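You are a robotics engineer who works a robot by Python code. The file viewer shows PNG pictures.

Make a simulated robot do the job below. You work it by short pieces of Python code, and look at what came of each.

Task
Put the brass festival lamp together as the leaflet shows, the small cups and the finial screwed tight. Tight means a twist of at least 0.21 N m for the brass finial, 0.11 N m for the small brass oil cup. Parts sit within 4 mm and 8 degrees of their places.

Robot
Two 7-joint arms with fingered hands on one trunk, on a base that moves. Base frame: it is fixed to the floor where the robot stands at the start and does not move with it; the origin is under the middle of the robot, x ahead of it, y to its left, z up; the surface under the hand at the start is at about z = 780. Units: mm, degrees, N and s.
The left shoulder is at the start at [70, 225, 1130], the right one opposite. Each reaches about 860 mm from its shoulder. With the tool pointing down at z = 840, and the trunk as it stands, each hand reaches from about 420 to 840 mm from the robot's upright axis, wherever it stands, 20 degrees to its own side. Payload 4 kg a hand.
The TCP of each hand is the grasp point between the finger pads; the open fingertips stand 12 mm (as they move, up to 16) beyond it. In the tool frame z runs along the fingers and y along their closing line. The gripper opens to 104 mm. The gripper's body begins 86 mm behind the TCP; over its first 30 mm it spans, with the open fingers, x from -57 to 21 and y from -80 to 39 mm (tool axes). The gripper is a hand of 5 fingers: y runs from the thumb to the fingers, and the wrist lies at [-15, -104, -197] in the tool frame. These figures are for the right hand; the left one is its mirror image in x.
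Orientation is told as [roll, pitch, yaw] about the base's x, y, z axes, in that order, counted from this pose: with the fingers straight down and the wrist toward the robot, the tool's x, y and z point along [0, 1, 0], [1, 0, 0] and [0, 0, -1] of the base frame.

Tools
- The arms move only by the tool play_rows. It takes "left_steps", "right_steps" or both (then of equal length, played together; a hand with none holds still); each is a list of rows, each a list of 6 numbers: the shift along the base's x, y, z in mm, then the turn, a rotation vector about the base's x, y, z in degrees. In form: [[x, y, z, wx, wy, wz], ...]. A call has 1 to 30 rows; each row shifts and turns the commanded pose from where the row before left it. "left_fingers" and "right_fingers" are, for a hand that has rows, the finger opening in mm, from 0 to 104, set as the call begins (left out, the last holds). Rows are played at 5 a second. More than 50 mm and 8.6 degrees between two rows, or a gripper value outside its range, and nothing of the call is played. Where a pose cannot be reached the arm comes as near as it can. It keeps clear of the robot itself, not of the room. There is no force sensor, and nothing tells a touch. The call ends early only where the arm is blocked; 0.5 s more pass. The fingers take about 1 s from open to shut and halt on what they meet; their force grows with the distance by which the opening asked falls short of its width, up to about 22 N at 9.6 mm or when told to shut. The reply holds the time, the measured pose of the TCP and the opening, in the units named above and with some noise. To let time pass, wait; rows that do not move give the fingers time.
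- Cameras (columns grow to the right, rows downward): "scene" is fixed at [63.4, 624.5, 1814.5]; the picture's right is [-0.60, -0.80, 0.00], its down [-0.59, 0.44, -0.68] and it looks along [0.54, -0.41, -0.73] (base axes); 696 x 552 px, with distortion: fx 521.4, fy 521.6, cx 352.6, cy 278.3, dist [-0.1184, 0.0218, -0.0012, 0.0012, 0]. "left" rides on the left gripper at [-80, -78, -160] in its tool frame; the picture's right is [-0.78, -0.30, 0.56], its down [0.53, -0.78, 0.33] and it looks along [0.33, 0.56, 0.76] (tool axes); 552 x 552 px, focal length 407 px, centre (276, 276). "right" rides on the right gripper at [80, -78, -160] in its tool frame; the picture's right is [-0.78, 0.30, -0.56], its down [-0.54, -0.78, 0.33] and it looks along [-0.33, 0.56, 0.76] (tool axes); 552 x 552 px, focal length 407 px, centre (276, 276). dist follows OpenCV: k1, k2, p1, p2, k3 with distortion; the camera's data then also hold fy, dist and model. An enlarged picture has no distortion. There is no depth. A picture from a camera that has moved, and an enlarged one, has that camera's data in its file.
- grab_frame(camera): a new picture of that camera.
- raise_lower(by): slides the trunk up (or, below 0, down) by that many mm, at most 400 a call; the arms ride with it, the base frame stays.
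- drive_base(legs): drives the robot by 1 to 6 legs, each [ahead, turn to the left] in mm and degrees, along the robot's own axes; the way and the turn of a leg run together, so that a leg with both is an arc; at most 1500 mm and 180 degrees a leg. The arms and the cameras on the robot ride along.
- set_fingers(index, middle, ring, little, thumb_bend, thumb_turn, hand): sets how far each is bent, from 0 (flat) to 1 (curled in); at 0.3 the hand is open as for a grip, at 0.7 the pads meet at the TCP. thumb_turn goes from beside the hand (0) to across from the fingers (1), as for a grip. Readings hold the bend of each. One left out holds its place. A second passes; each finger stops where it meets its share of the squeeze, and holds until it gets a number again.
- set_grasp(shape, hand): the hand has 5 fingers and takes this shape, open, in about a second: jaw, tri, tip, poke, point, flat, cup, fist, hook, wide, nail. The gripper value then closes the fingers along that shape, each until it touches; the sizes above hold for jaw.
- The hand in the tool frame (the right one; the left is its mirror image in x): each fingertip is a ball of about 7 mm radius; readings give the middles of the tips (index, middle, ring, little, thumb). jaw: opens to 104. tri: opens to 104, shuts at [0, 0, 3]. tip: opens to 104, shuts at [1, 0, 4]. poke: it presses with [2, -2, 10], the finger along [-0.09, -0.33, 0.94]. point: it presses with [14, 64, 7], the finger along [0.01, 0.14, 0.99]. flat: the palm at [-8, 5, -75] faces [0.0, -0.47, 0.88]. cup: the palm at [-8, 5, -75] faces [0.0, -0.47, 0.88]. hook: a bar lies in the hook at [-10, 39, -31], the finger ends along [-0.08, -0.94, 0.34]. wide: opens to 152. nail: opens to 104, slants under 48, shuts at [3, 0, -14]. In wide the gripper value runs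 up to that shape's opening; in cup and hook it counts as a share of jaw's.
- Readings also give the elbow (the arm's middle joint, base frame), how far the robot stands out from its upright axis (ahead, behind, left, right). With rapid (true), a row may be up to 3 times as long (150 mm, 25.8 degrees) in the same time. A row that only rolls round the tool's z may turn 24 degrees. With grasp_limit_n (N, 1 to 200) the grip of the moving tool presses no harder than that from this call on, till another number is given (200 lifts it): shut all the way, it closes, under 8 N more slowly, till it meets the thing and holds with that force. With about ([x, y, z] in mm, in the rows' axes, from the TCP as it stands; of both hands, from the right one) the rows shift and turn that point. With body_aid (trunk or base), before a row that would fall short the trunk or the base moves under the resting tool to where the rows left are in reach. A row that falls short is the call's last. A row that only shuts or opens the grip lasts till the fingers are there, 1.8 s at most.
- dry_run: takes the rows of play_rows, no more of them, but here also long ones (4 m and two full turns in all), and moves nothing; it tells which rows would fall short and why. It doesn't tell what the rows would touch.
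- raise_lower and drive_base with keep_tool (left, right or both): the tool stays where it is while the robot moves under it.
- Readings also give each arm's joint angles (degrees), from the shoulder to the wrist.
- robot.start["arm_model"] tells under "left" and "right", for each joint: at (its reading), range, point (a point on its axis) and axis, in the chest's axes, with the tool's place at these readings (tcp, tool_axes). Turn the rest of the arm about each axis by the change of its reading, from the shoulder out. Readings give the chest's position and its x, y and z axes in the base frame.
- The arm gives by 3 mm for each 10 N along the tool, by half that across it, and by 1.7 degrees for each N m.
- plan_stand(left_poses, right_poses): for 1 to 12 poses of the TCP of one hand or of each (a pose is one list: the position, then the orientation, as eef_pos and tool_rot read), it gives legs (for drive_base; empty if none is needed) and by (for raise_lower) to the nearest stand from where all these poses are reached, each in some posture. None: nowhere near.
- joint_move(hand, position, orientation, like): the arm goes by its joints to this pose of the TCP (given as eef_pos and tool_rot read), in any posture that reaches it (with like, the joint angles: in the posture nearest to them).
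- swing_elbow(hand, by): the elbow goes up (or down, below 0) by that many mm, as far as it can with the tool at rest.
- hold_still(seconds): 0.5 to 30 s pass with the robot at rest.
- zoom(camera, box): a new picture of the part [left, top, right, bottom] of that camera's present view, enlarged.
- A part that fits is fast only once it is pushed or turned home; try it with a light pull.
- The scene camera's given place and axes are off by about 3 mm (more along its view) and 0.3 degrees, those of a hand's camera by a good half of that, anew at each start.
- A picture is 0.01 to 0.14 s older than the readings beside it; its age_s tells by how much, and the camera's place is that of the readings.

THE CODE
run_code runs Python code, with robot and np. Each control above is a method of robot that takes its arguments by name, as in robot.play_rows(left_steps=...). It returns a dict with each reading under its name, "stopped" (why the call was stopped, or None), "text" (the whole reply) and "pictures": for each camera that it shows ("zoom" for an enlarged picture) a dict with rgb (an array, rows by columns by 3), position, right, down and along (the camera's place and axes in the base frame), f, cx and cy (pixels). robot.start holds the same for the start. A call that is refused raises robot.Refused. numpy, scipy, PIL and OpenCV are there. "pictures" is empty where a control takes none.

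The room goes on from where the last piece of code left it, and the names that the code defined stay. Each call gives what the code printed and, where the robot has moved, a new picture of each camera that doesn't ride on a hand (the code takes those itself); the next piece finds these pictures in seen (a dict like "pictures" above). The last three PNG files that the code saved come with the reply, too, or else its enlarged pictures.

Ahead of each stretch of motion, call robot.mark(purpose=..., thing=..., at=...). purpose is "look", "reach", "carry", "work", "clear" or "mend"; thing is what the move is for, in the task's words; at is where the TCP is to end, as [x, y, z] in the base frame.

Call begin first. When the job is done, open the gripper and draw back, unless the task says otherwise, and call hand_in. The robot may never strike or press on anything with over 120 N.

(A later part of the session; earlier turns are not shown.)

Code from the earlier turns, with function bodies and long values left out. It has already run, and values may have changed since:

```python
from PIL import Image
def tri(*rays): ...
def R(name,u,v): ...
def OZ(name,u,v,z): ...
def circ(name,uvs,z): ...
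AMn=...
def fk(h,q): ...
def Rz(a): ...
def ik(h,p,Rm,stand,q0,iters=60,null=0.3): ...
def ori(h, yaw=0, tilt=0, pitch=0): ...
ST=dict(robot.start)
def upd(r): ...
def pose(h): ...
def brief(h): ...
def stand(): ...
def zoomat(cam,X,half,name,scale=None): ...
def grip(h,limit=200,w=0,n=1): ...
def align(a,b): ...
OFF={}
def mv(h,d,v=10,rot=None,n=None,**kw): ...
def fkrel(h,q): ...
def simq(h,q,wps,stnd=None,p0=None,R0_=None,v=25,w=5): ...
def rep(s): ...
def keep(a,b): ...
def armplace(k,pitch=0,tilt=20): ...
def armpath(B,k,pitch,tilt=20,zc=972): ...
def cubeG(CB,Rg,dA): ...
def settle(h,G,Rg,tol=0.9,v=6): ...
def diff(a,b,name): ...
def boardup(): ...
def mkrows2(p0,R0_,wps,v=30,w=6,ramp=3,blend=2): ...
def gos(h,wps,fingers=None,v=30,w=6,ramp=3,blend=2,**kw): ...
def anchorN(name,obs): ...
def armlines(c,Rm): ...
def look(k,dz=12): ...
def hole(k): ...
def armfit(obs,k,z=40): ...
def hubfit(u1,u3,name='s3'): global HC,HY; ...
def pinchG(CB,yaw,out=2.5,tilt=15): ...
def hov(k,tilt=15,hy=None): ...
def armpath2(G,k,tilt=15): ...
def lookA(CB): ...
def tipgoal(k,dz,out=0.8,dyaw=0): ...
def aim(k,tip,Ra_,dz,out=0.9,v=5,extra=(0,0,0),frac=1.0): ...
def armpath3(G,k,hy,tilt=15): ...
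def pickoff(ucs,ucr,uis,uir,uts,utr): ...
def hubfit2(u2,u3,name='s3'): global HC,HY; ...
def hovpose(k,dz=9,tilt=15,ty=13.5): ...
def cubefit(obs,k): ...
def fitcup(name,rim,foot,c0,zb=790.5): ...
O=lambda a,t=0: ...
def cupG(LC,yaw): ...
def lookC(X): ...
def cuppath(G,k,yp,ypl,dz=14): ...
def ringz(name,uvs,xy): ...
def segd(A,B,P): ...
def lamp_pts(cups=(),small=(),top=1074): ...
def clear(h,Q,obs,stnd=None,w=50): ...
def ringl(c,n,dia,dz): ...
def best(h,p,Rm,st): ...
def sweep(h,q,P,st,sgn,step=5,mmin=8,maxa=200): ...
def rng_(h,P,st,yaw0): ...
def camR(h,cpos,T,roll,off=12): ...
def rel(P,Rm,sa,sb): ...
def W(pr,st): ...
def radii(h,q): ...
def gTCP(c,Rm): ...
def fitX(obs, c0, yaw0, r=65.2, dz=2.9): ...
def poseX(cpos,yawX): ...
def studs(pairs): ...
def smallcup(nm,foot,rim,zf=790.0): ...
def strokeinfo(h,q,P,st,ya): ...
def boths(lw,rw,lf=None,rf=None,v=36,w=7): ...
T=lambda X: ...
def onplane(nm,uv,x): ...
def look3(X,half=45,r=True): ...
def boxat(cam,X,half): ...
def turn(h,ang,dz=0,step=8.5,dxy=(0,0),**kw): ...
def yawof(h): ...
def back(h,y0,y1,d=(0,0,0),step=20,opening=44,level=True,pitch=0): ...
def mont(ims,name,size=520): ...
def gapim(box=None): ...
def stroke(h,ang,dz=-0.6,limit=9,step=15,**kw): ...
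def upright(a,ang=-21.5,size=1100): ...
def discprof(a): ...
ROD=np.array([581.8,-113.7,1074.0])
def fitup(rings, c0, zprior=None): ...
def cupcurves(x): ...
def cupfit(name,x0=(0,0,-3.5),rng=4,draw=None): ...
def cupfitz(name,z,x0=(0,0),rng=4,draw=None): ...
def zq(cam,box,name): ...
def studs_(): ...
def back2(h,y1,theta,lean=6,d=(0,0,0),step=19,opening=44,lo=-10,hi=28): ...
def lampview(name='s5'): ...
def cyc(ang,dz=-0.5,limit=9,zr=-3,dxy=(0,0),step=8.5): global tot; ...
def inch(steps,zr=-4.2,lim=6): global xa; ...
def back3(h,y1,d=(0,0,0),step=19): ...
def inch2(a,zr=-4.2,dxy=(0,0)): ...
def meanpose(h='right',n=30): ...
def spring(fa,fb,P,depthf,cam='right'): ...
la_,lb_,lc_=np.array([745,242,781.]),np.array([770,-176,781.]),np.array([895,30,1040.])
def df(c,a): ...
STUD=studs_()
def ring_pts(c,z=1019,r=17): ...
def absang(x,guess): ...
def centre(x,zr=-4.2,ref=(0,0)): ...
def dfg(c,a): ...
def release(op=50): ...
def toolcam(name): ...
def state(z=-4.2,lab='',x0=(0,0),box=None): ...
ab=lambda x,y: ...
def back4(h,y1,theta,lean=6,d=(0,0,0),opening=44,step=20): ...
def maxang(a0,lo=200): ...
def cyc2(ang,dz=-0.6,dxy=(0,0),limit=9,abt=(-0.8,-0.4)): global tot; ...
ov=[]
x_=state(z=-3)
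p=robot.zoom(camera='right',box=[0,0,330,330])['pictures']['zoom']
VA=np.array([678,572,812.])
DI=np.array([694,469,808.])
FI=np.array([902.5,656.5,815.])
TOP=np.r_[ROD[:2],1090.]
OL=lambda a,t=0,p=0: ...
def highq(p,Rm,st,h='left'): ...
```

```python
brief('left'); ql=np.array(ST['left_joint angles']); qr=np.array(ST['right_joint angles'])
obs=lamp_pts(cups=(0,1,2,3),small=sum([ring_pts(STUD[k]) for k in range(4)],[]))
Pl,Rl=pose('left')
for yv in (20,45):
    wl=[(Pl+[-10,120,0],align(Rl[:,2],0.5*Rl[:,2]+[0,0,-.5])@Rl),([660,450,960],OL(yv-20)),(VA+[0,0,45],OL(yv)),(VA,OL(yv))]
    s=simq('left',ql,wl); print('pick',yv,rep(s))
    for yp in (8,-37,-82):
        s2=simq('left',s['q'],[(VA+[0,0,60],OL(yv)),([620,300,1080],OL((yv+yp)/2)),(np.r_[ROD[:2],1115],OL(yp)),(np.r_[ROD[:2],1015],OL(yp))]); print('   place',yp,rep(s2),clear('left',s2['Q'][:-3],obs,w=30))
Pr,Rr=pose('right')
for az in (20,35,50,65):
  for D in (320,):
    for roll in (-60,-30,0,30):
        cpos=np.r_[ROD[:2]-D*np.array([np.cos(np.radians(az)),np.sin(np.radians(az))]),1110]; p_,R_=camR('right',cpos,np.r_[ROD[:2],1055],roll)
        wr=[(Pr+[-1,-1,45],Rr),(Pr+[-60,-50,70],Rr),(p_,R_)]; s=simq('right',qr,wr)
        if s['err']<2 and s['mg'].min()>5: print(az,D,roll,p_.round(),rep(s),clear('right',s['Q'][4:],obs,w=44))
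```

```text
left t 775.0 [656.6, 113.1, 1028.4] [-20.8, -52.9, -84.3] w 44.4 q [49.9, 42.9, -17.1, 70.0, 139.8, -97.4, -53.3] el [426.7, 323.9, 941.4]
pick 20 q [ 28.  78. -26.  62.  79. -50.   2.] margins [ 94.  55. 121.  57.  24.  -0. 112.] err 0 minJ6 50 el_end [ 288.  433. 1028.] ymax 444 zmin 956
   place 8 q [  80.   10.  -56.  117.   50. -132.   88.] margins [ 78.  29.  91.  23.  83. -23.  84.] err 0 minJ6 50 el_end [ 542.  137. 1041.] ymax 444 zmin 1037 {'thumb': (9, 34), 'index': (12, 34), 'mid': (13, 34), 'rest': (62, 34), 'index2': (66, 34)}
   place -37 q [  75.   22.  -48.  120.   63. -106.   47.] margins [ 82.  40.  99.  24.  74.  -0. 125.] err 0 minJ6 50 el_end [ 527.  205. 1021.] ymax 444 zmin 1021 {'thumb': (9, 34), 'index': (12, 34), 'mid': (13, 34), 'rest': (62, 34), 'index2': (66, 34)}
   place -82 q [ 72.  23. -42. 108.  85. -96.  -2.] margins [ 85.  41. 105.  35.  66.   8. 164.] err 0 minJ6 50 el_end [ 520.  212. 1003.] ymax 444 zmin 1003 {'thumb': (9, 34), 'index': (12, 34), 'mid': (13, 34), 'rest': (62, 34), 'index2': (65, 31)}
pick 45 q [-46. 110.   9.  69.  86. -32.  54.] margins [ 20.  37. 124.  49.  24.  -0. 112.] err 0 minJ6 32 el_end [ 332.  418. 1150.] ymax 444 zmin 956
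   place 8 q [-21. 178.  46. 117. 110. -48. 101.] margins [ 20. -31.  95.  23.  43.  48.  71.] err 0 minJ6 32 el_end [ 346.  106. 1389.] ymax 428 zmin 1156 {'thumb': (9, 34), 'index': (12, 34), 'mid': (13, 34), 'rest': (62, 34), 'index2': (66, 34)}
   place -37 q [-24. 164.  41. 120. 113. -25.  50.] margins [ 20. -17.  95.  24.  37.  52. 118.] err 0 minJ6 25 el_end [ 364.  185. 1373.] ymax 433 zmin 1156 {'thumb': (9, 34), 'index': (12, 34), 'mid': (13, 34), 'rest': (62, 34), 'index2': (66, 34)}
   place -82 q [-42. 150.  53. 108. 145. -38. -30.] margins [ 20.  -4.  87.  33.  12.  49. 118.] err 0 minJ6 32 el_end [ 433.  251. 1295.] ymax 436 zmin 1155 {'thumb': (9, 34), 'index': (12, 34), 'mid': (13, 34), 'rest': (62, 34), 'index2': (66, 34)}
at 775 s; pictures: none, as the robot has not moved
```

```python
st=stand()
def allsols(h,p,Rm,st,n=0):
    out=[]
    for s_ in ([110,25,-95,110,100,-60,0],[110,25,-95,110,100,-60,80],[110,25,-95,110,100,-60,-80],[90,55,-105,60,95,-45,0],[50,43,-17,70,140,-97,-53],[30,40,-10,90,90,-60,0],[70,50,-60,90,120,-60,-60],[70,50,-60,90,60,-60,80],[70,50,-60,90,0,60,0]):
        q,e,mg,el=ik(h,p,Rm,st,s_,iters=50,null=0.15)
        if e<1 and mg>3 and not any(np.abs(q-o[1]).max()<15 for o in out): out.append((round(mg),q.round(),el.round()))
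    return sorted(out,key=lambda t:-t[0])
for yv in (0,20,40):
    for mg,q,el in allsols('left',VA+[0,0,45],OL(yv),st): print('L',yv,mg,q,el)
for az in (25,45,65):
    for roll in (-60,-30,0,30,60):
        cpos=np.r_[ROD[:2]-320*np.array([np.cos(np.radians(az)),np.sin(np.radians(az))]),1110]; p_,R_=camR('right',cpos,np.r_[ROD[:2],1055],roll)
        for mg,q,el in allsols('right',p_,R_,st)[:2]: print('R',az,roll,p_.round(),mg,q,el)
```

```text
L 0 50 [ 79.  82. -83.  52. 110. -53. -33.] [ 304.  434. 1076.]
L 0 50 [ 53.  80. -47.  52. 100. -58. -31.] [ 304.  432. 1052.]
L 0 49 [ 37.  73. -16.  52.  84. -66. -31.] [ 311.  425. 1018.]
L 0 17 [-49. 123. -18.  52.  21.  40. 110.] [ 376.  387. 1186.]
L 20 62 [ 51.  84. -51.  64.  84. -52.   3.] [ 285.  438. 1063.]
L 20 59 [ 83.  85. -88.  64.  90. -48.   3.] [ 286.  439. 1080.]
L 20 55 [ 26.  77. -13.  64.  73. -60.   1.] [ 289.  432. 1024.]
L 20 28 [-38. 102.  15.  64. 110. -37.   1.] [ 299.  432. 1134.]
L 20 19 [-36. 115.  -9.  64. 145. -26. -16.] [ 333.  408. 1187.]
L 40 58 [ 84.  84. -89.  70.  70. -54.  37.] [ 289.  438. 1081.]
L 40 58 [ 54.  83. -55.  70.  66. -57.  35.] [ 288.  437. 1064.]
L 40 50 [ 26.  76. -14.  70.  56. -65.  30.] [ 292.  430. 1018.]
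L 40 31 [-35. 106.  10.  70.  88. -39.  41.] [ 307.  427. 1151.]
L 40 29 [  86.   84.  -92.   70. -110.   53. -143.] [ 289.  438. 1082.]
R 65 -60 [ 556. -243. 1118.] 20 [ 67.  65. -38. 124. 129. -51. -87.] [ 310. -636. 1040.]
R 65 -60 [ 556. -243. 1118.] 20 [ 51.  44. -11. 124. 111. -71. -74.] [ 367. -573.  950.]
R 65 -30 [ 570. -253. 1097.] 26 [ 53.  59. -27. 118. 129. -53. -66.] [ 317. -622.  993.]
R 65 -30 [ 570. -253. 1097.] 26 [ 44.  41.  -8. 118. 113. -70. -55.] [ 358. -561.  921.]
R 65 0 [ 571. -258. 1071.] 27 [ 40.  55. -18. 117. 128. -52. -44.] [ 305. -609.  948.]
R 65 0 [ 571. -258. 1071.] 27 [ 35.  40.  -4. 117. 114. -66. -34.] [ 333. -553.  889.]
R 65 30 [ 560. -258. 1047.] 24 [ 26.  53. -11. 120. 125. -47. -20.] [ 273. -601.  914.]
R 65 30 [ 560. -258. 1047.] 24 [ 24.  33.   3. 120. 108. -66.  -8.] [ 303. -523.  843.]
R 65 60 [ 539. -251. 1031.] 18 [ 13.  54.  -7. 126. 121. -38.   8.] [ 230. -604.  901.]
R 65 60 [ 539. -251. 1031.] 18 [ 13.  34.   6. 126. 104. -59.  19.] [ 252. -522.  823.]
at 775 s; pictures: none, as the robot has not moved
```

```python
for az in (62,72):
  for roll in (-75,-50,-25):
    for D in (320,350):
        cpos=np.r_[ROD[:2]-D*np.array([np.cos(np.radians(az)),np.sin(np.radians(az))]),1115]; p_,R_=camR('right',cpos,np.r_[ROD[:2],1055],roll)
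        wr=[(Pr+[-1,-1,45],Rr),(Pr+[-30,-20,105],O(10)),([500,-220,1150],O(70)),(p_,R_)]; s=simq('right',qr,wr)
        print(az,D,roll,p_.round(),rep(s),clear('right',s['Q'][4:],obs,w=44) if s['mg'].min()>5 else '')
def jpath(h,q0,q1,n=25):
    st=stand(); Q=[np.array(q0)+(np.array(q1)-q0)*f for f in np.linspace(0,1,n)]; Rb=Rz(st[2]); o=np.array([st[0],st[1],st[3]])
    return Q,np.array([Rb@fk(h,q)[0]+o for q in Q]),np.array([Rb@fk(h,q)[2][3]+o for q in Q])
for yv,q1 in ((20,[83,85,-88,64,90,-48,3]),(40,[84,84,-89,70,70,-54,37])):
    Q,Pp,El=jpath('left',ql,q1); print(Pp[::4].round().tolist(),El[::6].round().tolist(),clear('left',Q,obs,w=44))
    for yp in (8,-37,-82):
        s2=simq('left',q1,[(VA,OL(yv)),(VA+[0,0,60],OL(yv)),([620,300,1080],OL((yv+yp)/2)),(np.r_[ROD[:2],1115],OL(yp)),(np.r_[ROD[:2],1015],OL(yp))]); print('   place',yp,rep(s2))
```

```text
62 320 -75 [ 540. -235. 1127.] q [ 77.  69. -46. 130. 124. -47. -90.] margins [36. 25. 48. 13. 40. 21. 59.] err 0 minJ6 47 el_end [ 295. -645. 1070.] ymax -349 zmin 1070 {'mid': (26, 0), 'index': (35, 0), 'rest': (37, 0), 'index2': (53, 0), 'thumb': (59, 0)}
62 350 -75 [ 526. -261. 1130.] q [ 75.  77. -43. 131. 133. -46. -99.] margins [36. 25. 48. 12. 31. 21. 59.] err 0 minJ6 46 el_end [ 254. -656. 1076.] ymax -349 zmin 1076 {'mid': (26, 0), 'index': (35, 0), 'rest': (38, 0), 'index2': (53, 0), 'thumb': (59, 0)}
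62 320 -50 [ 555. -245. 1114.] q [ 73.  69. -46. 125. 132. -45. -80.] margins [36. 25. 48. 19. 32. 21. 59.] err 0 minJ6 45 el_end [ 294. -644. 1060.] ymax -349 zmin 1060 {'mid': (26, 0), 'index': (35, 0), 'rest': (36, 0), 'index2': (52, 0), 'thumb': (58, 0)}
62 350 -50 [ 541. -272. 1117.] q [ 71.  76. -45. 125. 141. -45. -88.] margins [36. 25. 48. 18. 23. 21. 59.] err 0 minJ6 45 el_end [ 256. -655. 1068.] ymax -349 zmin 1068 {'mid': (26, 0), 'index': (35, 0), 'rest': (37, 0), 'index2': (52, 0), 'thumb': (58, 0)}
62 320 -25 [ 563. -254. 1095.] q [ 67.  70. -48. 121. 141. -41. -70.] margins [36. 25. 48. 21. 23. 21. 59.] err 0 minJ6 41 el_end [ 284. -646. 1050.] ymax -349 zmin 1050 {'mid': (26, 0), 'index': (35, 0), 'rest': (37, 0), 'index2': (52, 0), 'thumb': (59, 0)}
62 350 -25 [ 549. -280. 1098.] q [ 66.  77. -47. 122. 150. -43. -78.] margins [36. 25. 48. 21. 14. 21. 59.] err 0 minJ6 43 el_end [ 250. -656. 1061.] ymax -349 zmin 1061 {'mid': (26, 0), 'index': (35, 0), 'rest': (37, 0), 'index2': (53, 0), 'thumb': (59, 0)}
72 320 -75 [ 562. -240. 1127.] q [  72.   62.  -41.  119.  133.  -58. -106.] margins [36. 25. 48. 21. 31. 21. 59.] err 0 minJ6 57 el_end [ 327. -629. 1048.] ymax -349 zmin 1048 {'mid': (26, 0), 'index': (35, 0), 'rest': (38, 0), 'index2': (53, 0), 'thumb': (60, 0)}
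72 350 -75 [ 552. -269. 1130.] q [  70.   68.  -39.  119.  139.  -59. -112.] margins [36. 25. 48. 21. 25. 21. 59.] err 0 minJ6 58 el_end [ 296. -643. 1053.] ymax -349 zmin 1053 {'mid': (27, 0), 'index': (35, 0), 'rest': (38, 0), 'index2': (53, 0), 'thumb': (60, 0)}
72 320 -50 [ 578. -248. 1114.] q [ 70.  60. -43. 113. 138. -58. -91.] margins [36. 25. 48. 25. 26. 21. 59.] err 0 minJ6 57 el_end [ 335. -624. 1039.] ymax -349 zmin 1039 {'mid': (26, 0), 'index': (35, 0), 'rest': (37, 0), 'index2': (52, 0), 'thumb': (58, 0)}
72 350 -50 [ 569. -276. 1117.] q [ 68.  66. -42. 112. 144. -60. -96.] margins [36. 25. 48. 25. 20. 21. 59.] err 0 minJ6 58 el_end [ 308. -637. 1045.] ymax -349 zmin 1045 {'mid': (26, 0), 'index': (35, 0), 'rest': (37, 0), 'index2': (52, 0), 'thumb': (59, 0)}
72 320 -25 [ 588. -255. 1095.] q [ 67.  60. -45. 108. 144. -56. -77.] margins [36. 25. 48. 25. 20. 21. 59.] err 0 minJ6 55 el_end [ 332. -624. 1029.] ymax -349 zmin 1029 {'mid': (26, 0), 'index': (35, 0), 'rest': (37, 0), 'index2': (52, 0), 'thumb': (59, 0)}
72 350 -25 [ 579. -283. 1098.] q [ 65.  65. -45. 108. 150. -58. -82.] margins [36. 25. 48. 25. 14. 21. 59.] err 0 minJ6 56 el_end [ 308. -636. 1036.] ymax -349 zmin 1036 {'mid': (26, 0), 'index': (35, 0), 'rest': (37, 0), 'index2': (52, 0), 'thumb': (59, 0)}
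[[656.0, 113.0, 1029.0], [693.0, 131.0, 997.0], [725.0, 179.0, 959.0], [746.0, 257.0, 924.0], [748.0, 355.0, 896.0], [726.0, 464.0, 875.0], [680.0, 570.0, 859.0]] [[430.0, 322.0, 942.0], [416.0, 361.0, 991.0], [385.0, 394.0, 1033.0], [341.0, 421.0, 1064.0], [286.0, 439.0, 1081.0]] {'thumb': (127, 0), 'index': (127, 0), 'mid': (132, 0), 'rest': (168, 0), 'index2': (170, 2)}
   place 8 q [ 105.   20.  -81.  117.   73. -107.  103.] margins [56. 41. 56. 23. 71.  2. 69.] err 0 minJ6 41 el_end [ 526.  191. 1171.] ymax 445 zmin 1074
   place -37 q [101.  34. -77. 120.  78. -80.  56.] margins [ 59.  54.  56.  24.  71.  25. 116.] err 0 minJ6 41 el_end [ 504.  265. 1146.] ymax 445 zmin 1074
   place -82 q [ 96.  37. -75. 108. 104. -69.  -4.] margins [ 64.  55.  56.  35.  52.  28. 163.] err 0 minJ6 41 el_end [ 501.  278. 1122.] ymax 445 zmin 1074
[[656.0, 113.0, 1029.0], [688.0, 130.0, 989.0], [717.0, 179.0, 946.0], [737.0, 257.0, 909.0], [739.0, 356.0, 883.0], [721.0, 463.0, 867.0], [681.0, 566.0, 857.0]] [[430.0, 322.0, 942.0], [417.0, 360.0, 991.0], [388.0, 393.0, 1034.0], [345.0, 419.0, 1064.0], [291.0, 437.0, 1080.0]] {'index': (126, 1), 'thumb': (127, 0), 'mid': (132, 1), 'index2': (165, 2), 'rest': (167, 1)}
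   place 8 q [ 105.   20.  -80.  117.   73. -108.  103.] margins [56. 41. 55. 23. 82.  1. 69.] err 0 minJ6 47 el_end [ 526.  190. 1169.] ymax 444 zmin 1075
   place -37 q [101.  34. -77. 120.  77. -80.  56.] margins [ 60.  54.  55.  24.  74.  23. 116.] err 0 minJ6 47 el_end [ 505.  264. 1144.] ymax 445 zmin 1075
   place -82 q [ 96.  36. -74. 108. 103. -70.  -4.] margins [ 65.  55.  55.  34.  52.  29. 132.] err 0 minJ6 47 el_end [ 502.  277. 1119.] ymax 445 zmin 1075
at 775 s; pictures: none, as the robot has not moved
```

```python
az=65; cpos=np.r_[ROD[:2]-340*np.array([np.cos(np.radians(az)),np.sin(np.radians(az))]),1120]; p_,R_=camR('right',cpos,np.r_[ROD[:2],1055],-55)
Pr,Rr=pose('right')
wr=[(Pr+[-1.5,-1.8,20],Rr),(Pr+[-6,-1,50],Rr),(Pr+[-30,-20,108],O(10)),([500,-220,1150],O(70)),(p_,R_)]; s=simq('right',qr,wr); print(p_,rep(s))
robot.mark(purpose='clear',thing='small brass oil cup',at=[float(x) for x in p_])
r=gos('right',wr,v=22,w=7,ramp=4,blend=1)
TL=0
look3(np.r_[ROD[:2],1025],100)
```

```text
[ 550.95 -262.64 1121.86] q [ 71.  70. -43. 122. 137. -51. -89.] margins [36. 25. 48. 20. 27. 21. 59.] err 0 minJ6 51 el_end [ 287. -647. 1060.] ymax -349 zmin 1060
right t 781.1 [553.0, -262.9, 1121.6] [-56.9, -16.3, 120.4] w 42.6 q [71.1, 70.3, -43.1, 121.6, 137.9, -51.0, -89.9] el [284.4, -647.2, 1058.9]
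at 781 s; pictures: scene, s5.png, Lb.png, Rb.png
```

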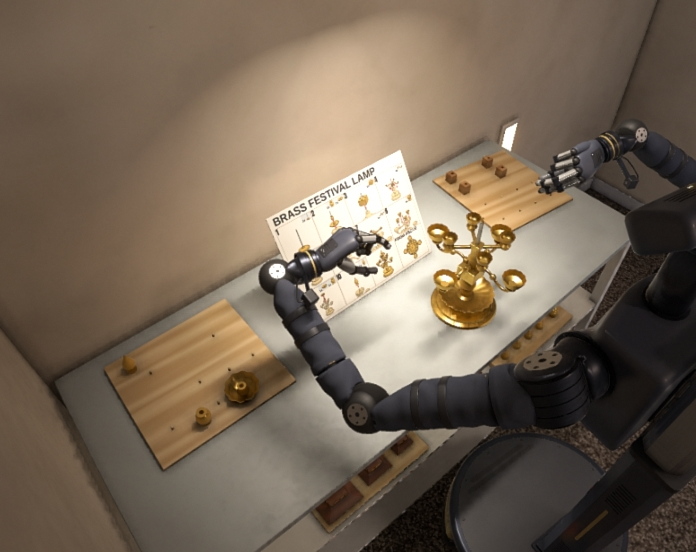

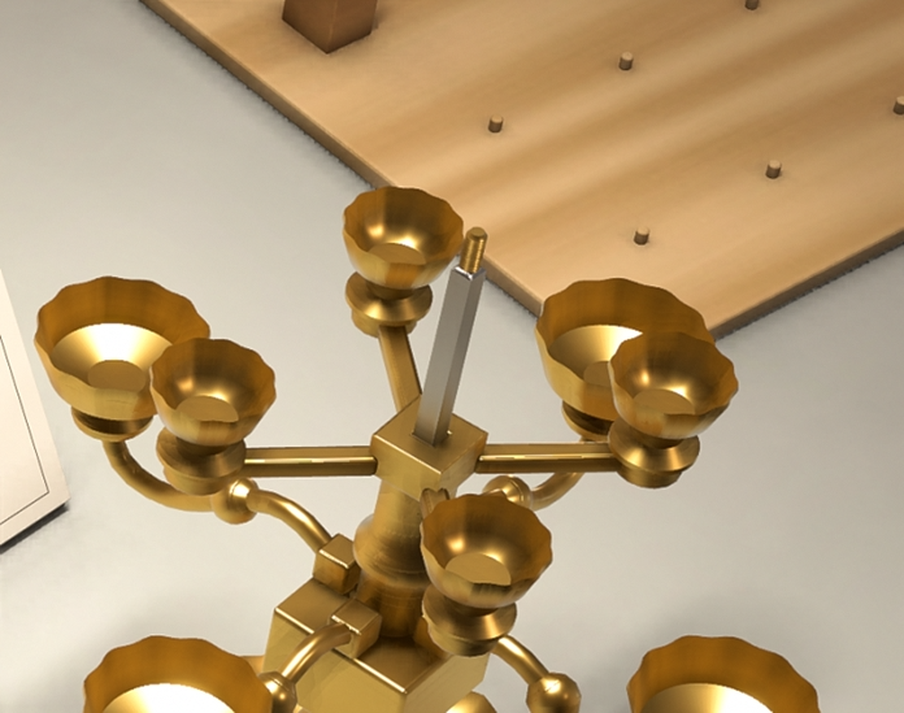

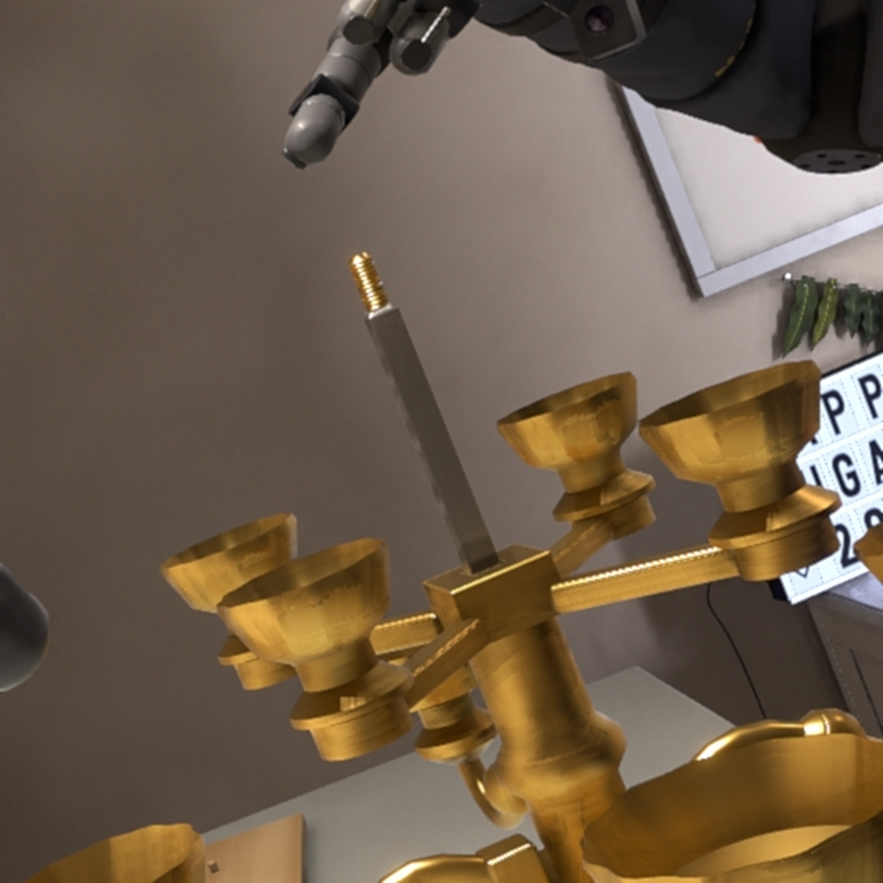

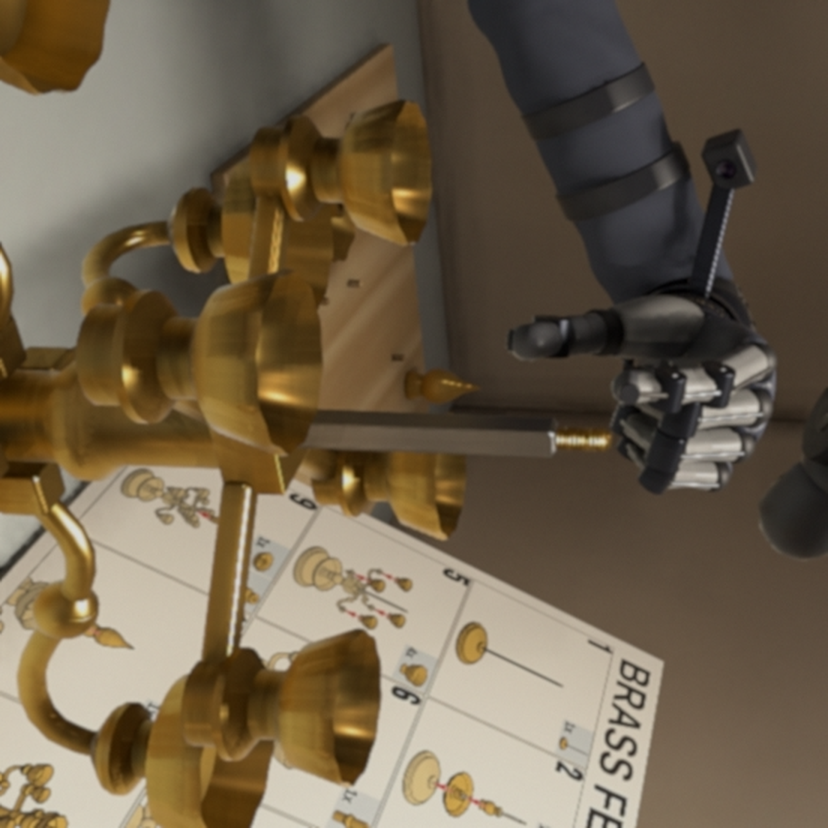

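```python
OFF['s5']=np.array([-0.4,-0.6,0.3])
cs=[OZ('s5',u,v,1020.5) for u,v in ((213,379),(486,543),(673,376),(403,225))]; print(np.round(cs,1)); c0=np.mean(cs,0)
print('centre',c0,'yaw',[round((np.degrees(np.arctan2(*(c-c0)[1::-1]))-45-90*k+180)%360-180,1) for k,c in enumerate(cs)])
print('rod',tri(R('s5',477,233),R('Lb',360,258),R('Rb',610,440)))
XY=8.0; STUD=studs_()
leaf=np.array([np.r_[la_+(lb_-la_)*a+(np.array([125,7,259.]))*b,3] for a in np.linspace(0,1,22) for b in np.linspace(0,1,15)])
Pv=VA+np.array([0,-8,105]); so=allsols('left',Pv,OL(25),stand()); q1=[s_ for s_ in so if s_[1][2]<-70][0][1]; print(q1)
Q,Pp,El=jpath('left',ST['left_joint angles'],q1); print(Pp[::4].round().tolist(),clear('left',Q,leaf,w=60),clear('left',Q,obs,w=60))
```

```text
[[ 620.1  -60.1 1020.5]
 [ 527.2  -73.6 1020.5]
 [ 541.9 -165.5 1020.5]
 [ 634.7 -151.8 1020.5]]
centre [ 580.97 -112.75 1020.5 ] yaw [np.float64(8.3), np.float64(8.9), np.float64(8.5), np.float64(9.0)]
rod (array([ 583.34, -115.82, 1071.28]), [0.2, 2.89, 2.78])
[ 92.  86. -86.  68.  80. -59.  13.]
[[656.0, 113.0, 1030.0], [688.0, 133.0, 1005.0], [717.0, 184.0, 980.0], [737.0, 262.0, 958.0], [739.0, 359.0, 944.0], [719.0, 465.0, 934.0], [677.0, 567.0, 922.0]] {'rest': (29, 11), 'mid': (36, 12), 'index': (43, 13), 'index2': (44, 13), 'palm2': (61, 9)} {'thumb': (129, 0), 'index': (129, 0), 'mid': (134, 0), 'rest': (168, 0), 'index2': (170, 2)}
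at 781 s; pictures: none, as the robot has not moved
```

```python
robot.mark(purpose='reach',thing='small vase',at=[float(x) for x in VA])
upd(robot.set_grasp(shape='tri',hand='left'))
r=mv('left',[-55,70,0],v=30,fingers=56)
Q,Pp,El=jpath('left',ST['left_joint angles'],q1); cl=clear('left',Q,leaf,w=60); print(Pp[::4].round().tolist(),cl)
```

```text
left t 783.4 [601.4, 186.4, 1027.4] [-20.7, -52.8, -84.3] w 56.3 q [39.0, 52.5, -8.1, 75.6, 147.0, -102.1, -53.0] el [377.9, 366.6, 941.0]
[[601.0, 184.0, 1029.0], [640.0, 186.0, 1006.0], [676.0, 219.0, 980.0], [703.0, 282.0, 956.0], [715.0, 369.0, 940.0], [707.0, 468.0, 930.0], [677.0, 567.0, 922.0]] {'rest': (61, 11), 'mid': (68, 12), 'index2': (73, 13), 'index': (74, 13), 'palm2': (99, 9)}
at 783 s; pictures: scene
```

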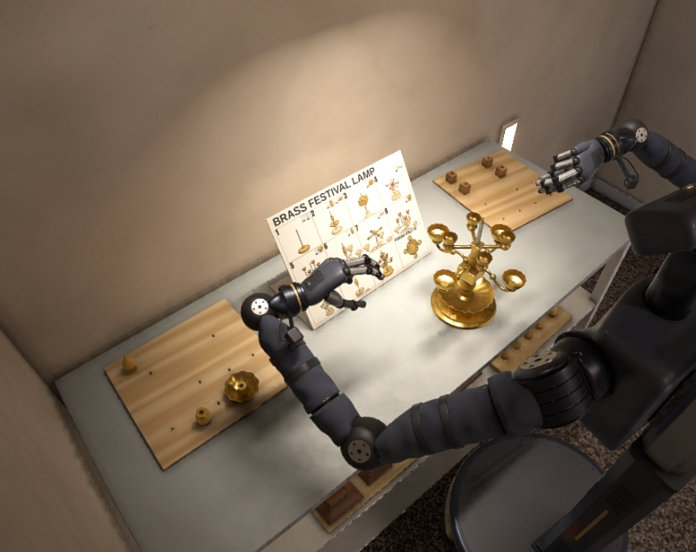

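```python
r=upd(robot.joint_move(hand='left',position=[float(x) for x in Pv],orientation=[0,0,25],like=[float(x) for x in q1])); brief('left')
for n_ in('Lv','Ld','sv'): OFF.pop(n_,None)
zoomat('scene',np.array([686,520,810.]),95,'sv',1.4); zoomat('left',VA,40,'Lv',1.5); zoomat('left',DI,55,'Ld',1.5)
```

```text
left t 786.2 [678.3, 564.0, 917.1] [-0.1, -0.1, 24.7] w 55.6 q [80.7, 85.6, -74.5, 68.0, 79.6, -59.2, 12.5] el [284.7, 440.3, 1085.4]
at 786 s; pictures: scene, sv.png, Lv.png, Ld.png
```

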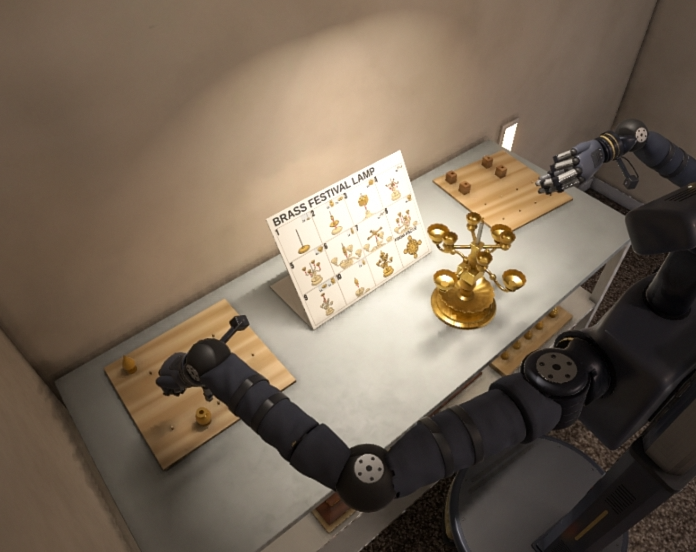

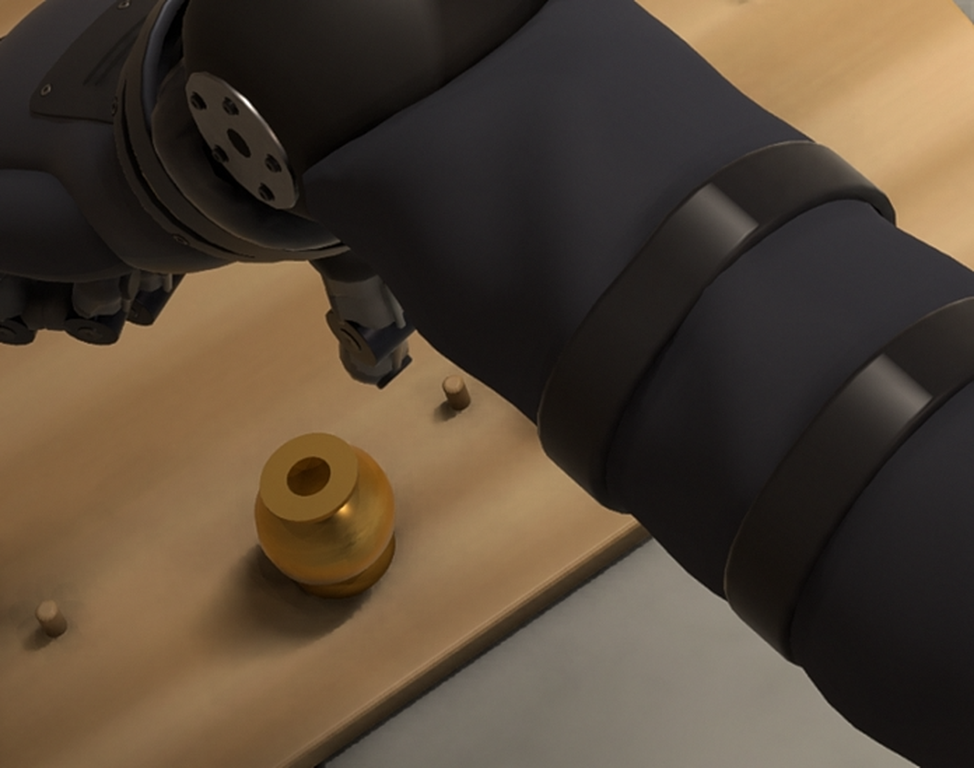

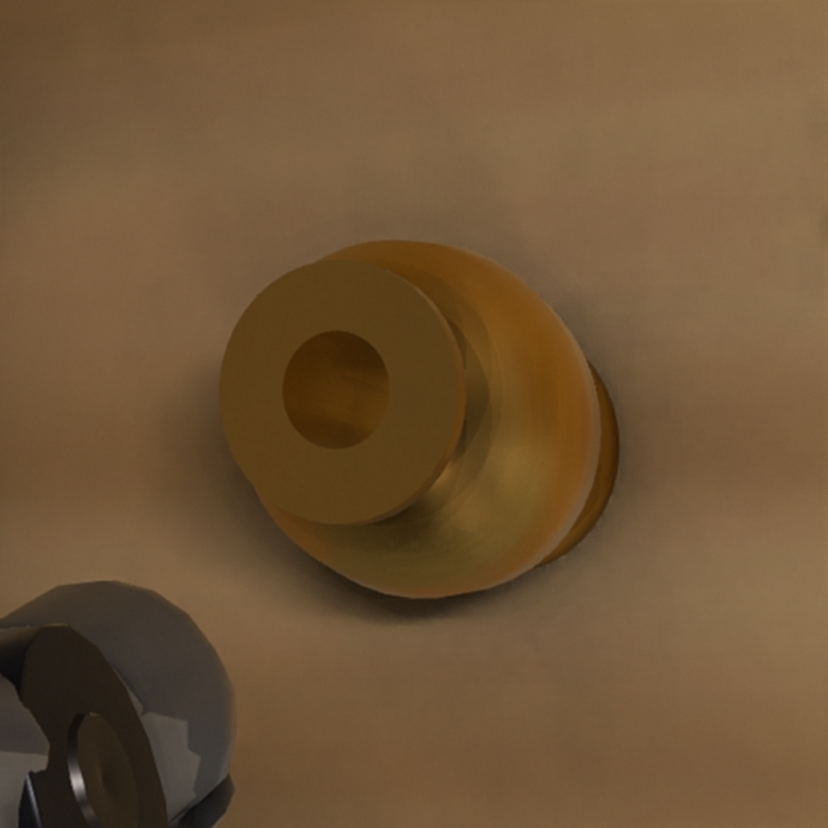

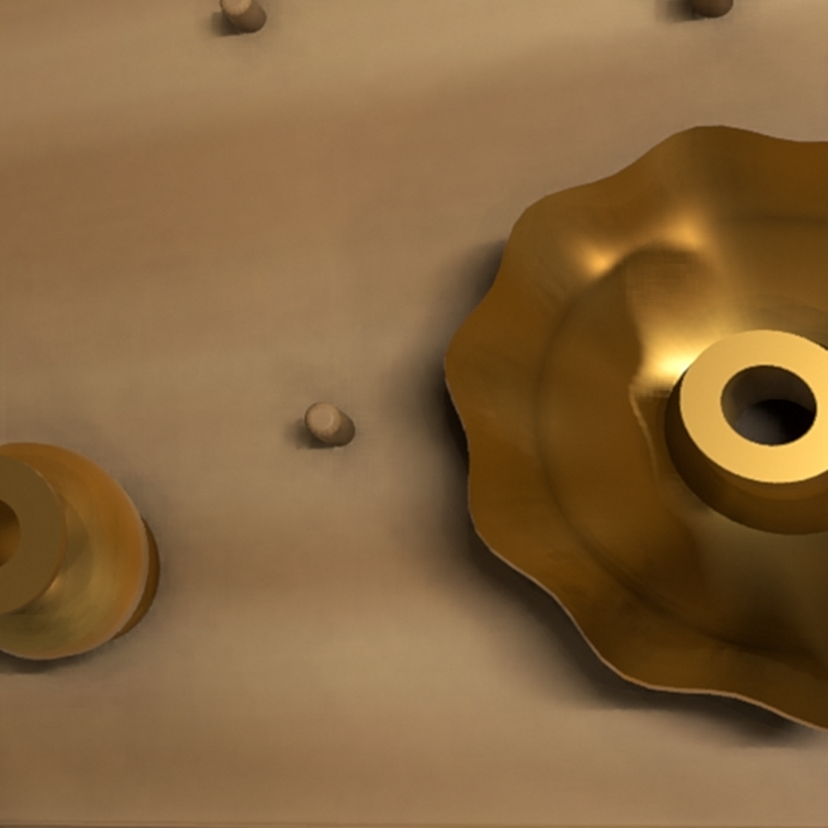

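```python
vt,e=tri(R('sv',309,477),R('Lv',336,389)); print('vase top',vt,e)
dt,e=tri(R('sv',657,244),R('Ld',769,405)); print('boss top',dt,e)
print('top ring',circ('Lv',[(220,390),(335,259),(461,385),(350,524),(260,293),(425,295),(255,485)],vt[2]))
print('hole',circ('Lv',[(283,390),(336,331),(389,390),(336,449)],vt[2]))
for z in (806,809,812,815): print(z,'bulb',circ('Lv',[(400,240),(470,257),(420,598),(350,582),(280,527),(490,584),(345,249)],z))
for z in (790,792): print(z,'foot',circ('Lv',[(590,365),(612,405),(619,450),(605,510),(575,545),(543,565)],z))
print('boss',circ('Ld',[(680,400),(765,330),(770,482),(705,352),(710,462),(826,347)],dt[2]),circ('Ld',[(722,403),(768,366),(817,408),(770,445)],dt[2]))
for z in (802,806,810): print(z,'rim',circ('Ld',[(712,126),(524,210),(444,365),(476,535),(632,682)],z))
for z in (795,798,801): print(z,'boss foot',circ('Ld',[(666,430),(680,475),(720,512),(790,533),(826,531)],z), 'floor',circ('Ld',[(540,400),(556,490),(620,580),(700,632),(790,652),(565,320)],z))
```

```text
vase top [677.28 571.46 828.34] [0.32, 0.32]
boss top [693.68 467.99 812.41] [0.29, 0.29]
top ring (array([677.5 , 571.55, 828.34]), np.float64(24.1), array([ 0., -0., -0.,  0.,  0.,  0., -0.]))
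hole (array([677.46, 571.78, 828.34]), np.float64(10.7), array([-0.,  0., -0.,  0.]))
806 bulb (array([678.05, 574.32, 806.  ]), np.float64(34.8), array([-0. , -0.5, -0.1, -0.4, -0. ,  0.5,  0.5]))
809 bulb (array([677.64, 573.06, 809.  ]), np.float64(34.4), array([-0. , -0.5, -0.1, -0.4, -0. ,  0.5,  0.5]))
812 bulb (array([677.23, 571.79, 812.  ]), np.float64(34.0), array([-0. , -0.5, -0.1, -0.4, -0. ,  0.5,  0.5]))
815 bulb (array([676.83, 570.53, 815.  ]), np.float64(33.6), array([-0. , -0.5, -0.1, -0.3, -0. ,  0.5,  0.5]))
790 foot (array([677.16, 570.81, 790.  ]), np.float64(25.0), array([ 0. ,  0. , -0. ,  0.1, -0.1,  0. ]))
792 foot (array([676.91, 570.04, 792.  ]), np.float64(24.9), array([ 0. ,  0. , -0. ,  0.1, -0.1,  0. ]))
boss (array([693.65, 468.15, 812.41]), np.float64(20.3), array([ 0.1, -0. , -0.3, -0.2,  0.3,  0.2])) (array([693.77, 468.27, 812.41]), np.float64(10.4), array([ 0., -0.,  0., -0.]))
802 rim (array([695.25, 468.86, 802.  ]), np.float64(82.9), array([-0. ,  0.1, -0.2,  0.1, -0. ]))
806 rim (array([694.46, 468.74, 806.  ]), np.float64(81.7), array([-0. ,  0.1, -0.2,  0.1, -0. ]))
810 rim (array([693.68, 468.62, 810.  ]), np.float64(80.4), array([-0. ,  0.1, -0.2,  0.1, -0. ]))
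795 boss foot (array([693.42, 468.1 , 795.  ]), np.float64(27.5), array([-0.1,  0.1, -0. , -0.1,  0.1])) floor (array([694.11, 467.92, 795.  ]), np.float64(60.4), array([-0.1, -0.2,  0.1,  0.3, -0.2,  0.1]))
798 boss foot (array([692.86, 468.02, 798.  ]), np.float64(27.2), array([-0.1,  0.1, -0. , -0.1,  0.1])) floor (array([693.55, 467.84, 798.  ]), np.float64(59.8), array([-0.1, -0.2,  0.1,  0.3, -0.2,  0.1]))
801 boss foot (array([692.31, 467.94, 801.  ]), np.float64(26.9), array([-0.1,  0.1, -0. , -0.1,  0.1])) floor (array([692.99, 467.77, 801.  ]), np.float64(59.2), array([-0.1, -0.2,  0.1,  0.3, -0.2,  0.1]))
at 786 s; pictures: none, as the robot has not moved
```

```python
VT=np.array([677.4,571.6,828.3]); DT=np.array([693.7,468.2,812.4])
G=np.r_[VT[:2],816.0]
r=gos('left',[(G+[0,0,35],OL(25)),(G,OL(25))],fingers=52,v=18,ramp=3,blend=1)
zoomat('left',G,40,'Lv',1.5); zoomat('scene',G,45,'sv',1.2)
```

```text
left t 788.3 [677.1, 572.0, 815.9] [-0.1, 0.0, 25.1] w 52.3 q [68.9, 84.1, -79.8, 64.8, 84.6, -42.9, 13.5] el [288.8, 438.8, 1069.9]
at 788 s; pictures: scene, Lv.png, sv.png
```

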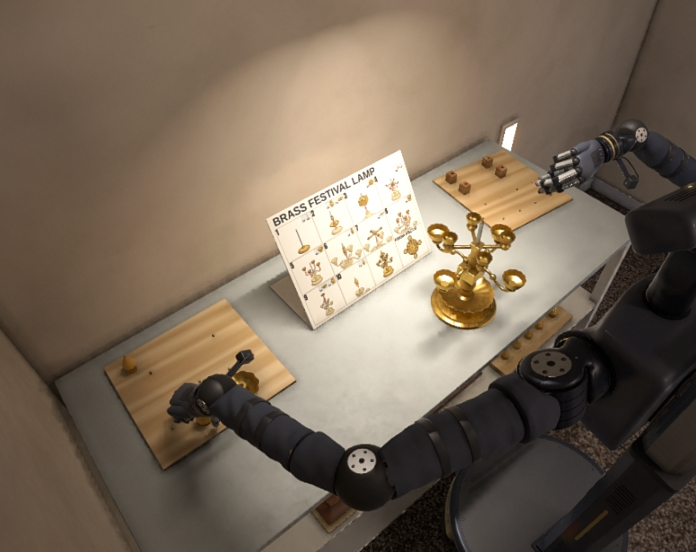

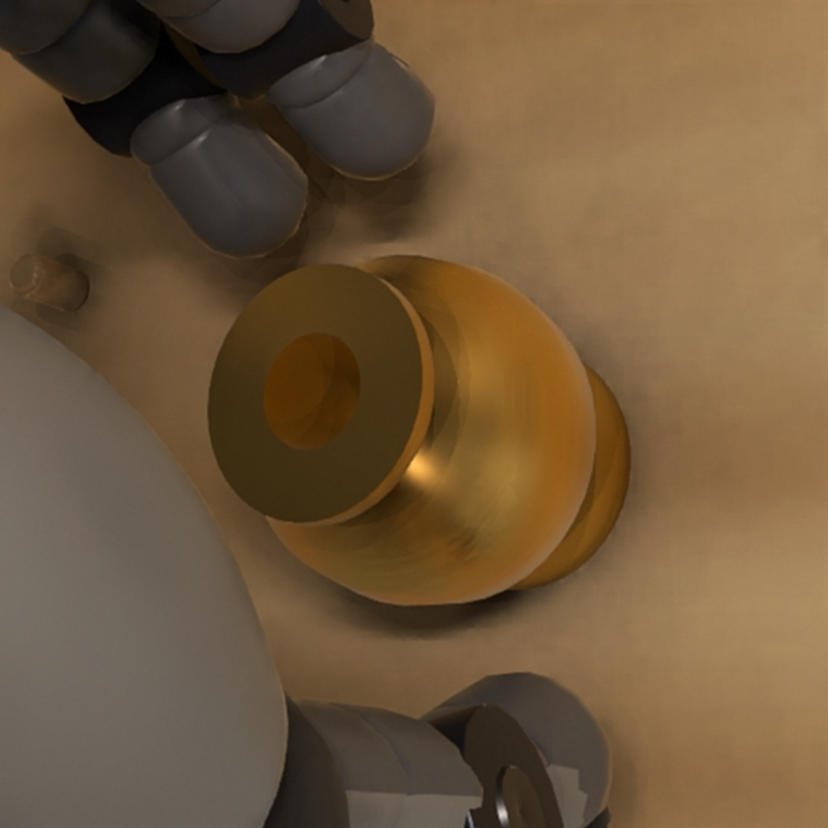

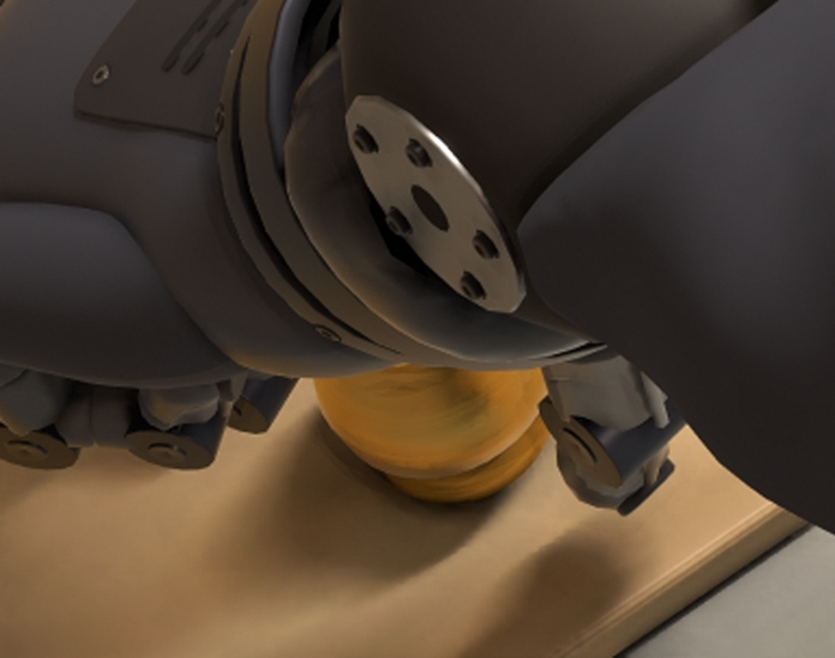

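```python
pts=[(209,410),(330,264),(422,375),(300,521),(250,298),(385,281),(400,460),(235,490)]
for z in (824,826,828,830,832): 
    c_,d_,r_=circ('Lv',pts,z); Pn,Rn=pose('left'); print(z,d_,(Rn.T@(c_-Pn)).round(1))
```

```text
824 24.4 [ 1.5  1.9 -8.1]
826 24.1 [  0.4   0.9 -10.1]
828 23.7 [ -0.6  -0.2 -12.1]
830 23.4 [ -1.7  -1.2 -14.1]
832 23.1 [ -2.8  -2.3 -16.1]
at 788 s; pictures: none, as the robot has not moved
```

```python
mv('left',[0.3,0.3,-2.0],v=4); grip('left',8)
zoomat('left',G,40,'Lv',1.5)
```

```text
left t 788.8 [677.1, 572.5, 815.1] [0.0, -0.1, 25.1] w 52.3 q [68.6, 84.0, -79.9, 64.7, 84.7, -42.5, 13.5] el [289.5, 438.5, 1068.5]
left t 790.7 [677.0, 572.4, 815.3] [0.0, 0.0, 25.1] w 28.5 q [68.6, 84.0, -79.9, 64.7, 84.7, -42.5, 13.6] el [289.5, 438.5, 1068.5]
[[-8.2, 20.4, 3.9], [9.3, 20.3, 4.3], [24.7, -6.8, -58.7], [36.2, -7.2, -65.0], [0.1, -23.0, 2.9]] [0.6, 0.6, 0.98, 0.99, 0.58, 1.0]
at 791 s; pictures: scene, Lv.png
```

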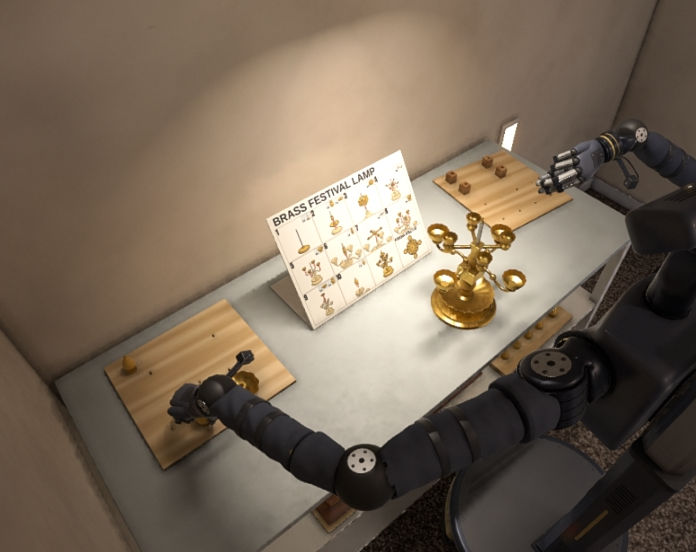

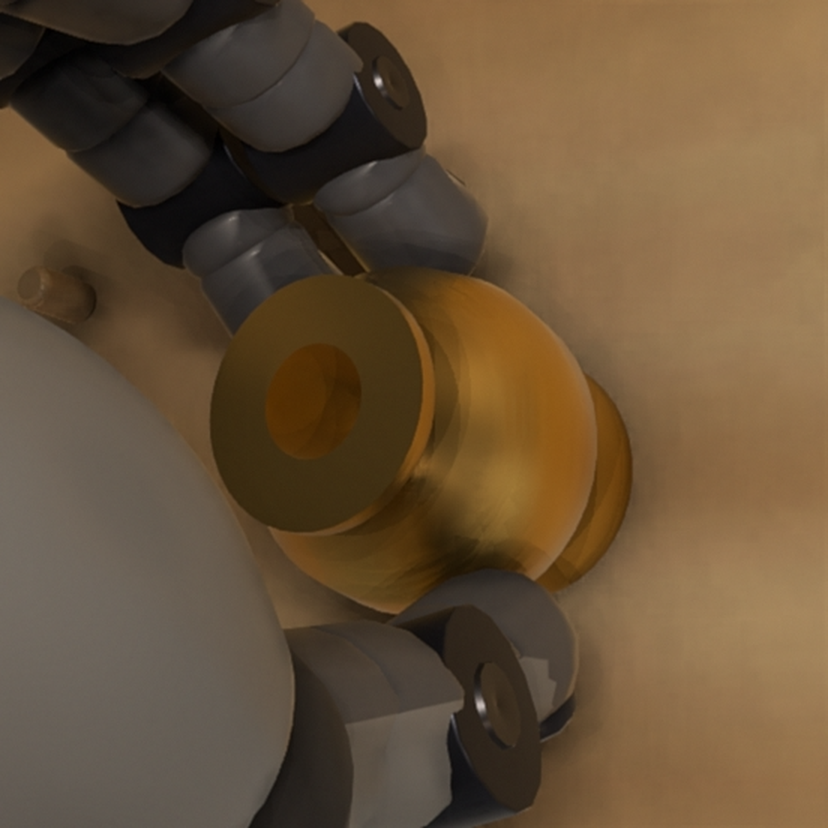

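```python
Pn,Rn=pose('left'); E=np.r_[ROD[:2],1104.]
for yp in (-22,-30):
    wl=[(Pn+[0,0,60],OL(25)),([625,300,1085],OL(0)),(E+[5,60,28],OL(yp+3)),(E,OL(yp))]
    s=simq('left',ST['left_joint angles'],wl); print(yp,rep(s),clear('left',s['Q'],leaf,w=34))
    if s['mg'][5]>9: break
robot.mark(purpose='carry',thing='small vase',at=[float(x) for x in np.r_[ROD[:2],1020]])
r=gos('left',wl,v=30,ramp=4)
look3(np.r_[ROD[:2],1085],40)
```

```text
-22 q [ 105.   25.  -65.  112.   80. -100.   66.] margins [ 63.  48.  67.  26.  79.  12. 106.] err 0 minJ6 42 el_end [ 516.  222. 1175.] ymax 446 zmin 1075 {'index2': (193, 14), 'index': (194, 14), 'mid': (203, 18), 'rest': (204, 19), 'palm1': (239, 13)}
left t 798.2 [582.7, -113.9, 1102.6] [0.1, 0.3, -21.7] w 26.5 q [108.7, 26.6, -69.4, 111.6, 82.1, -96.9, 66.7] el [510.5, 227.7, 1189.5]
at 798 s; pictures: scene, s5.png, Lb.png, Rb.png
```

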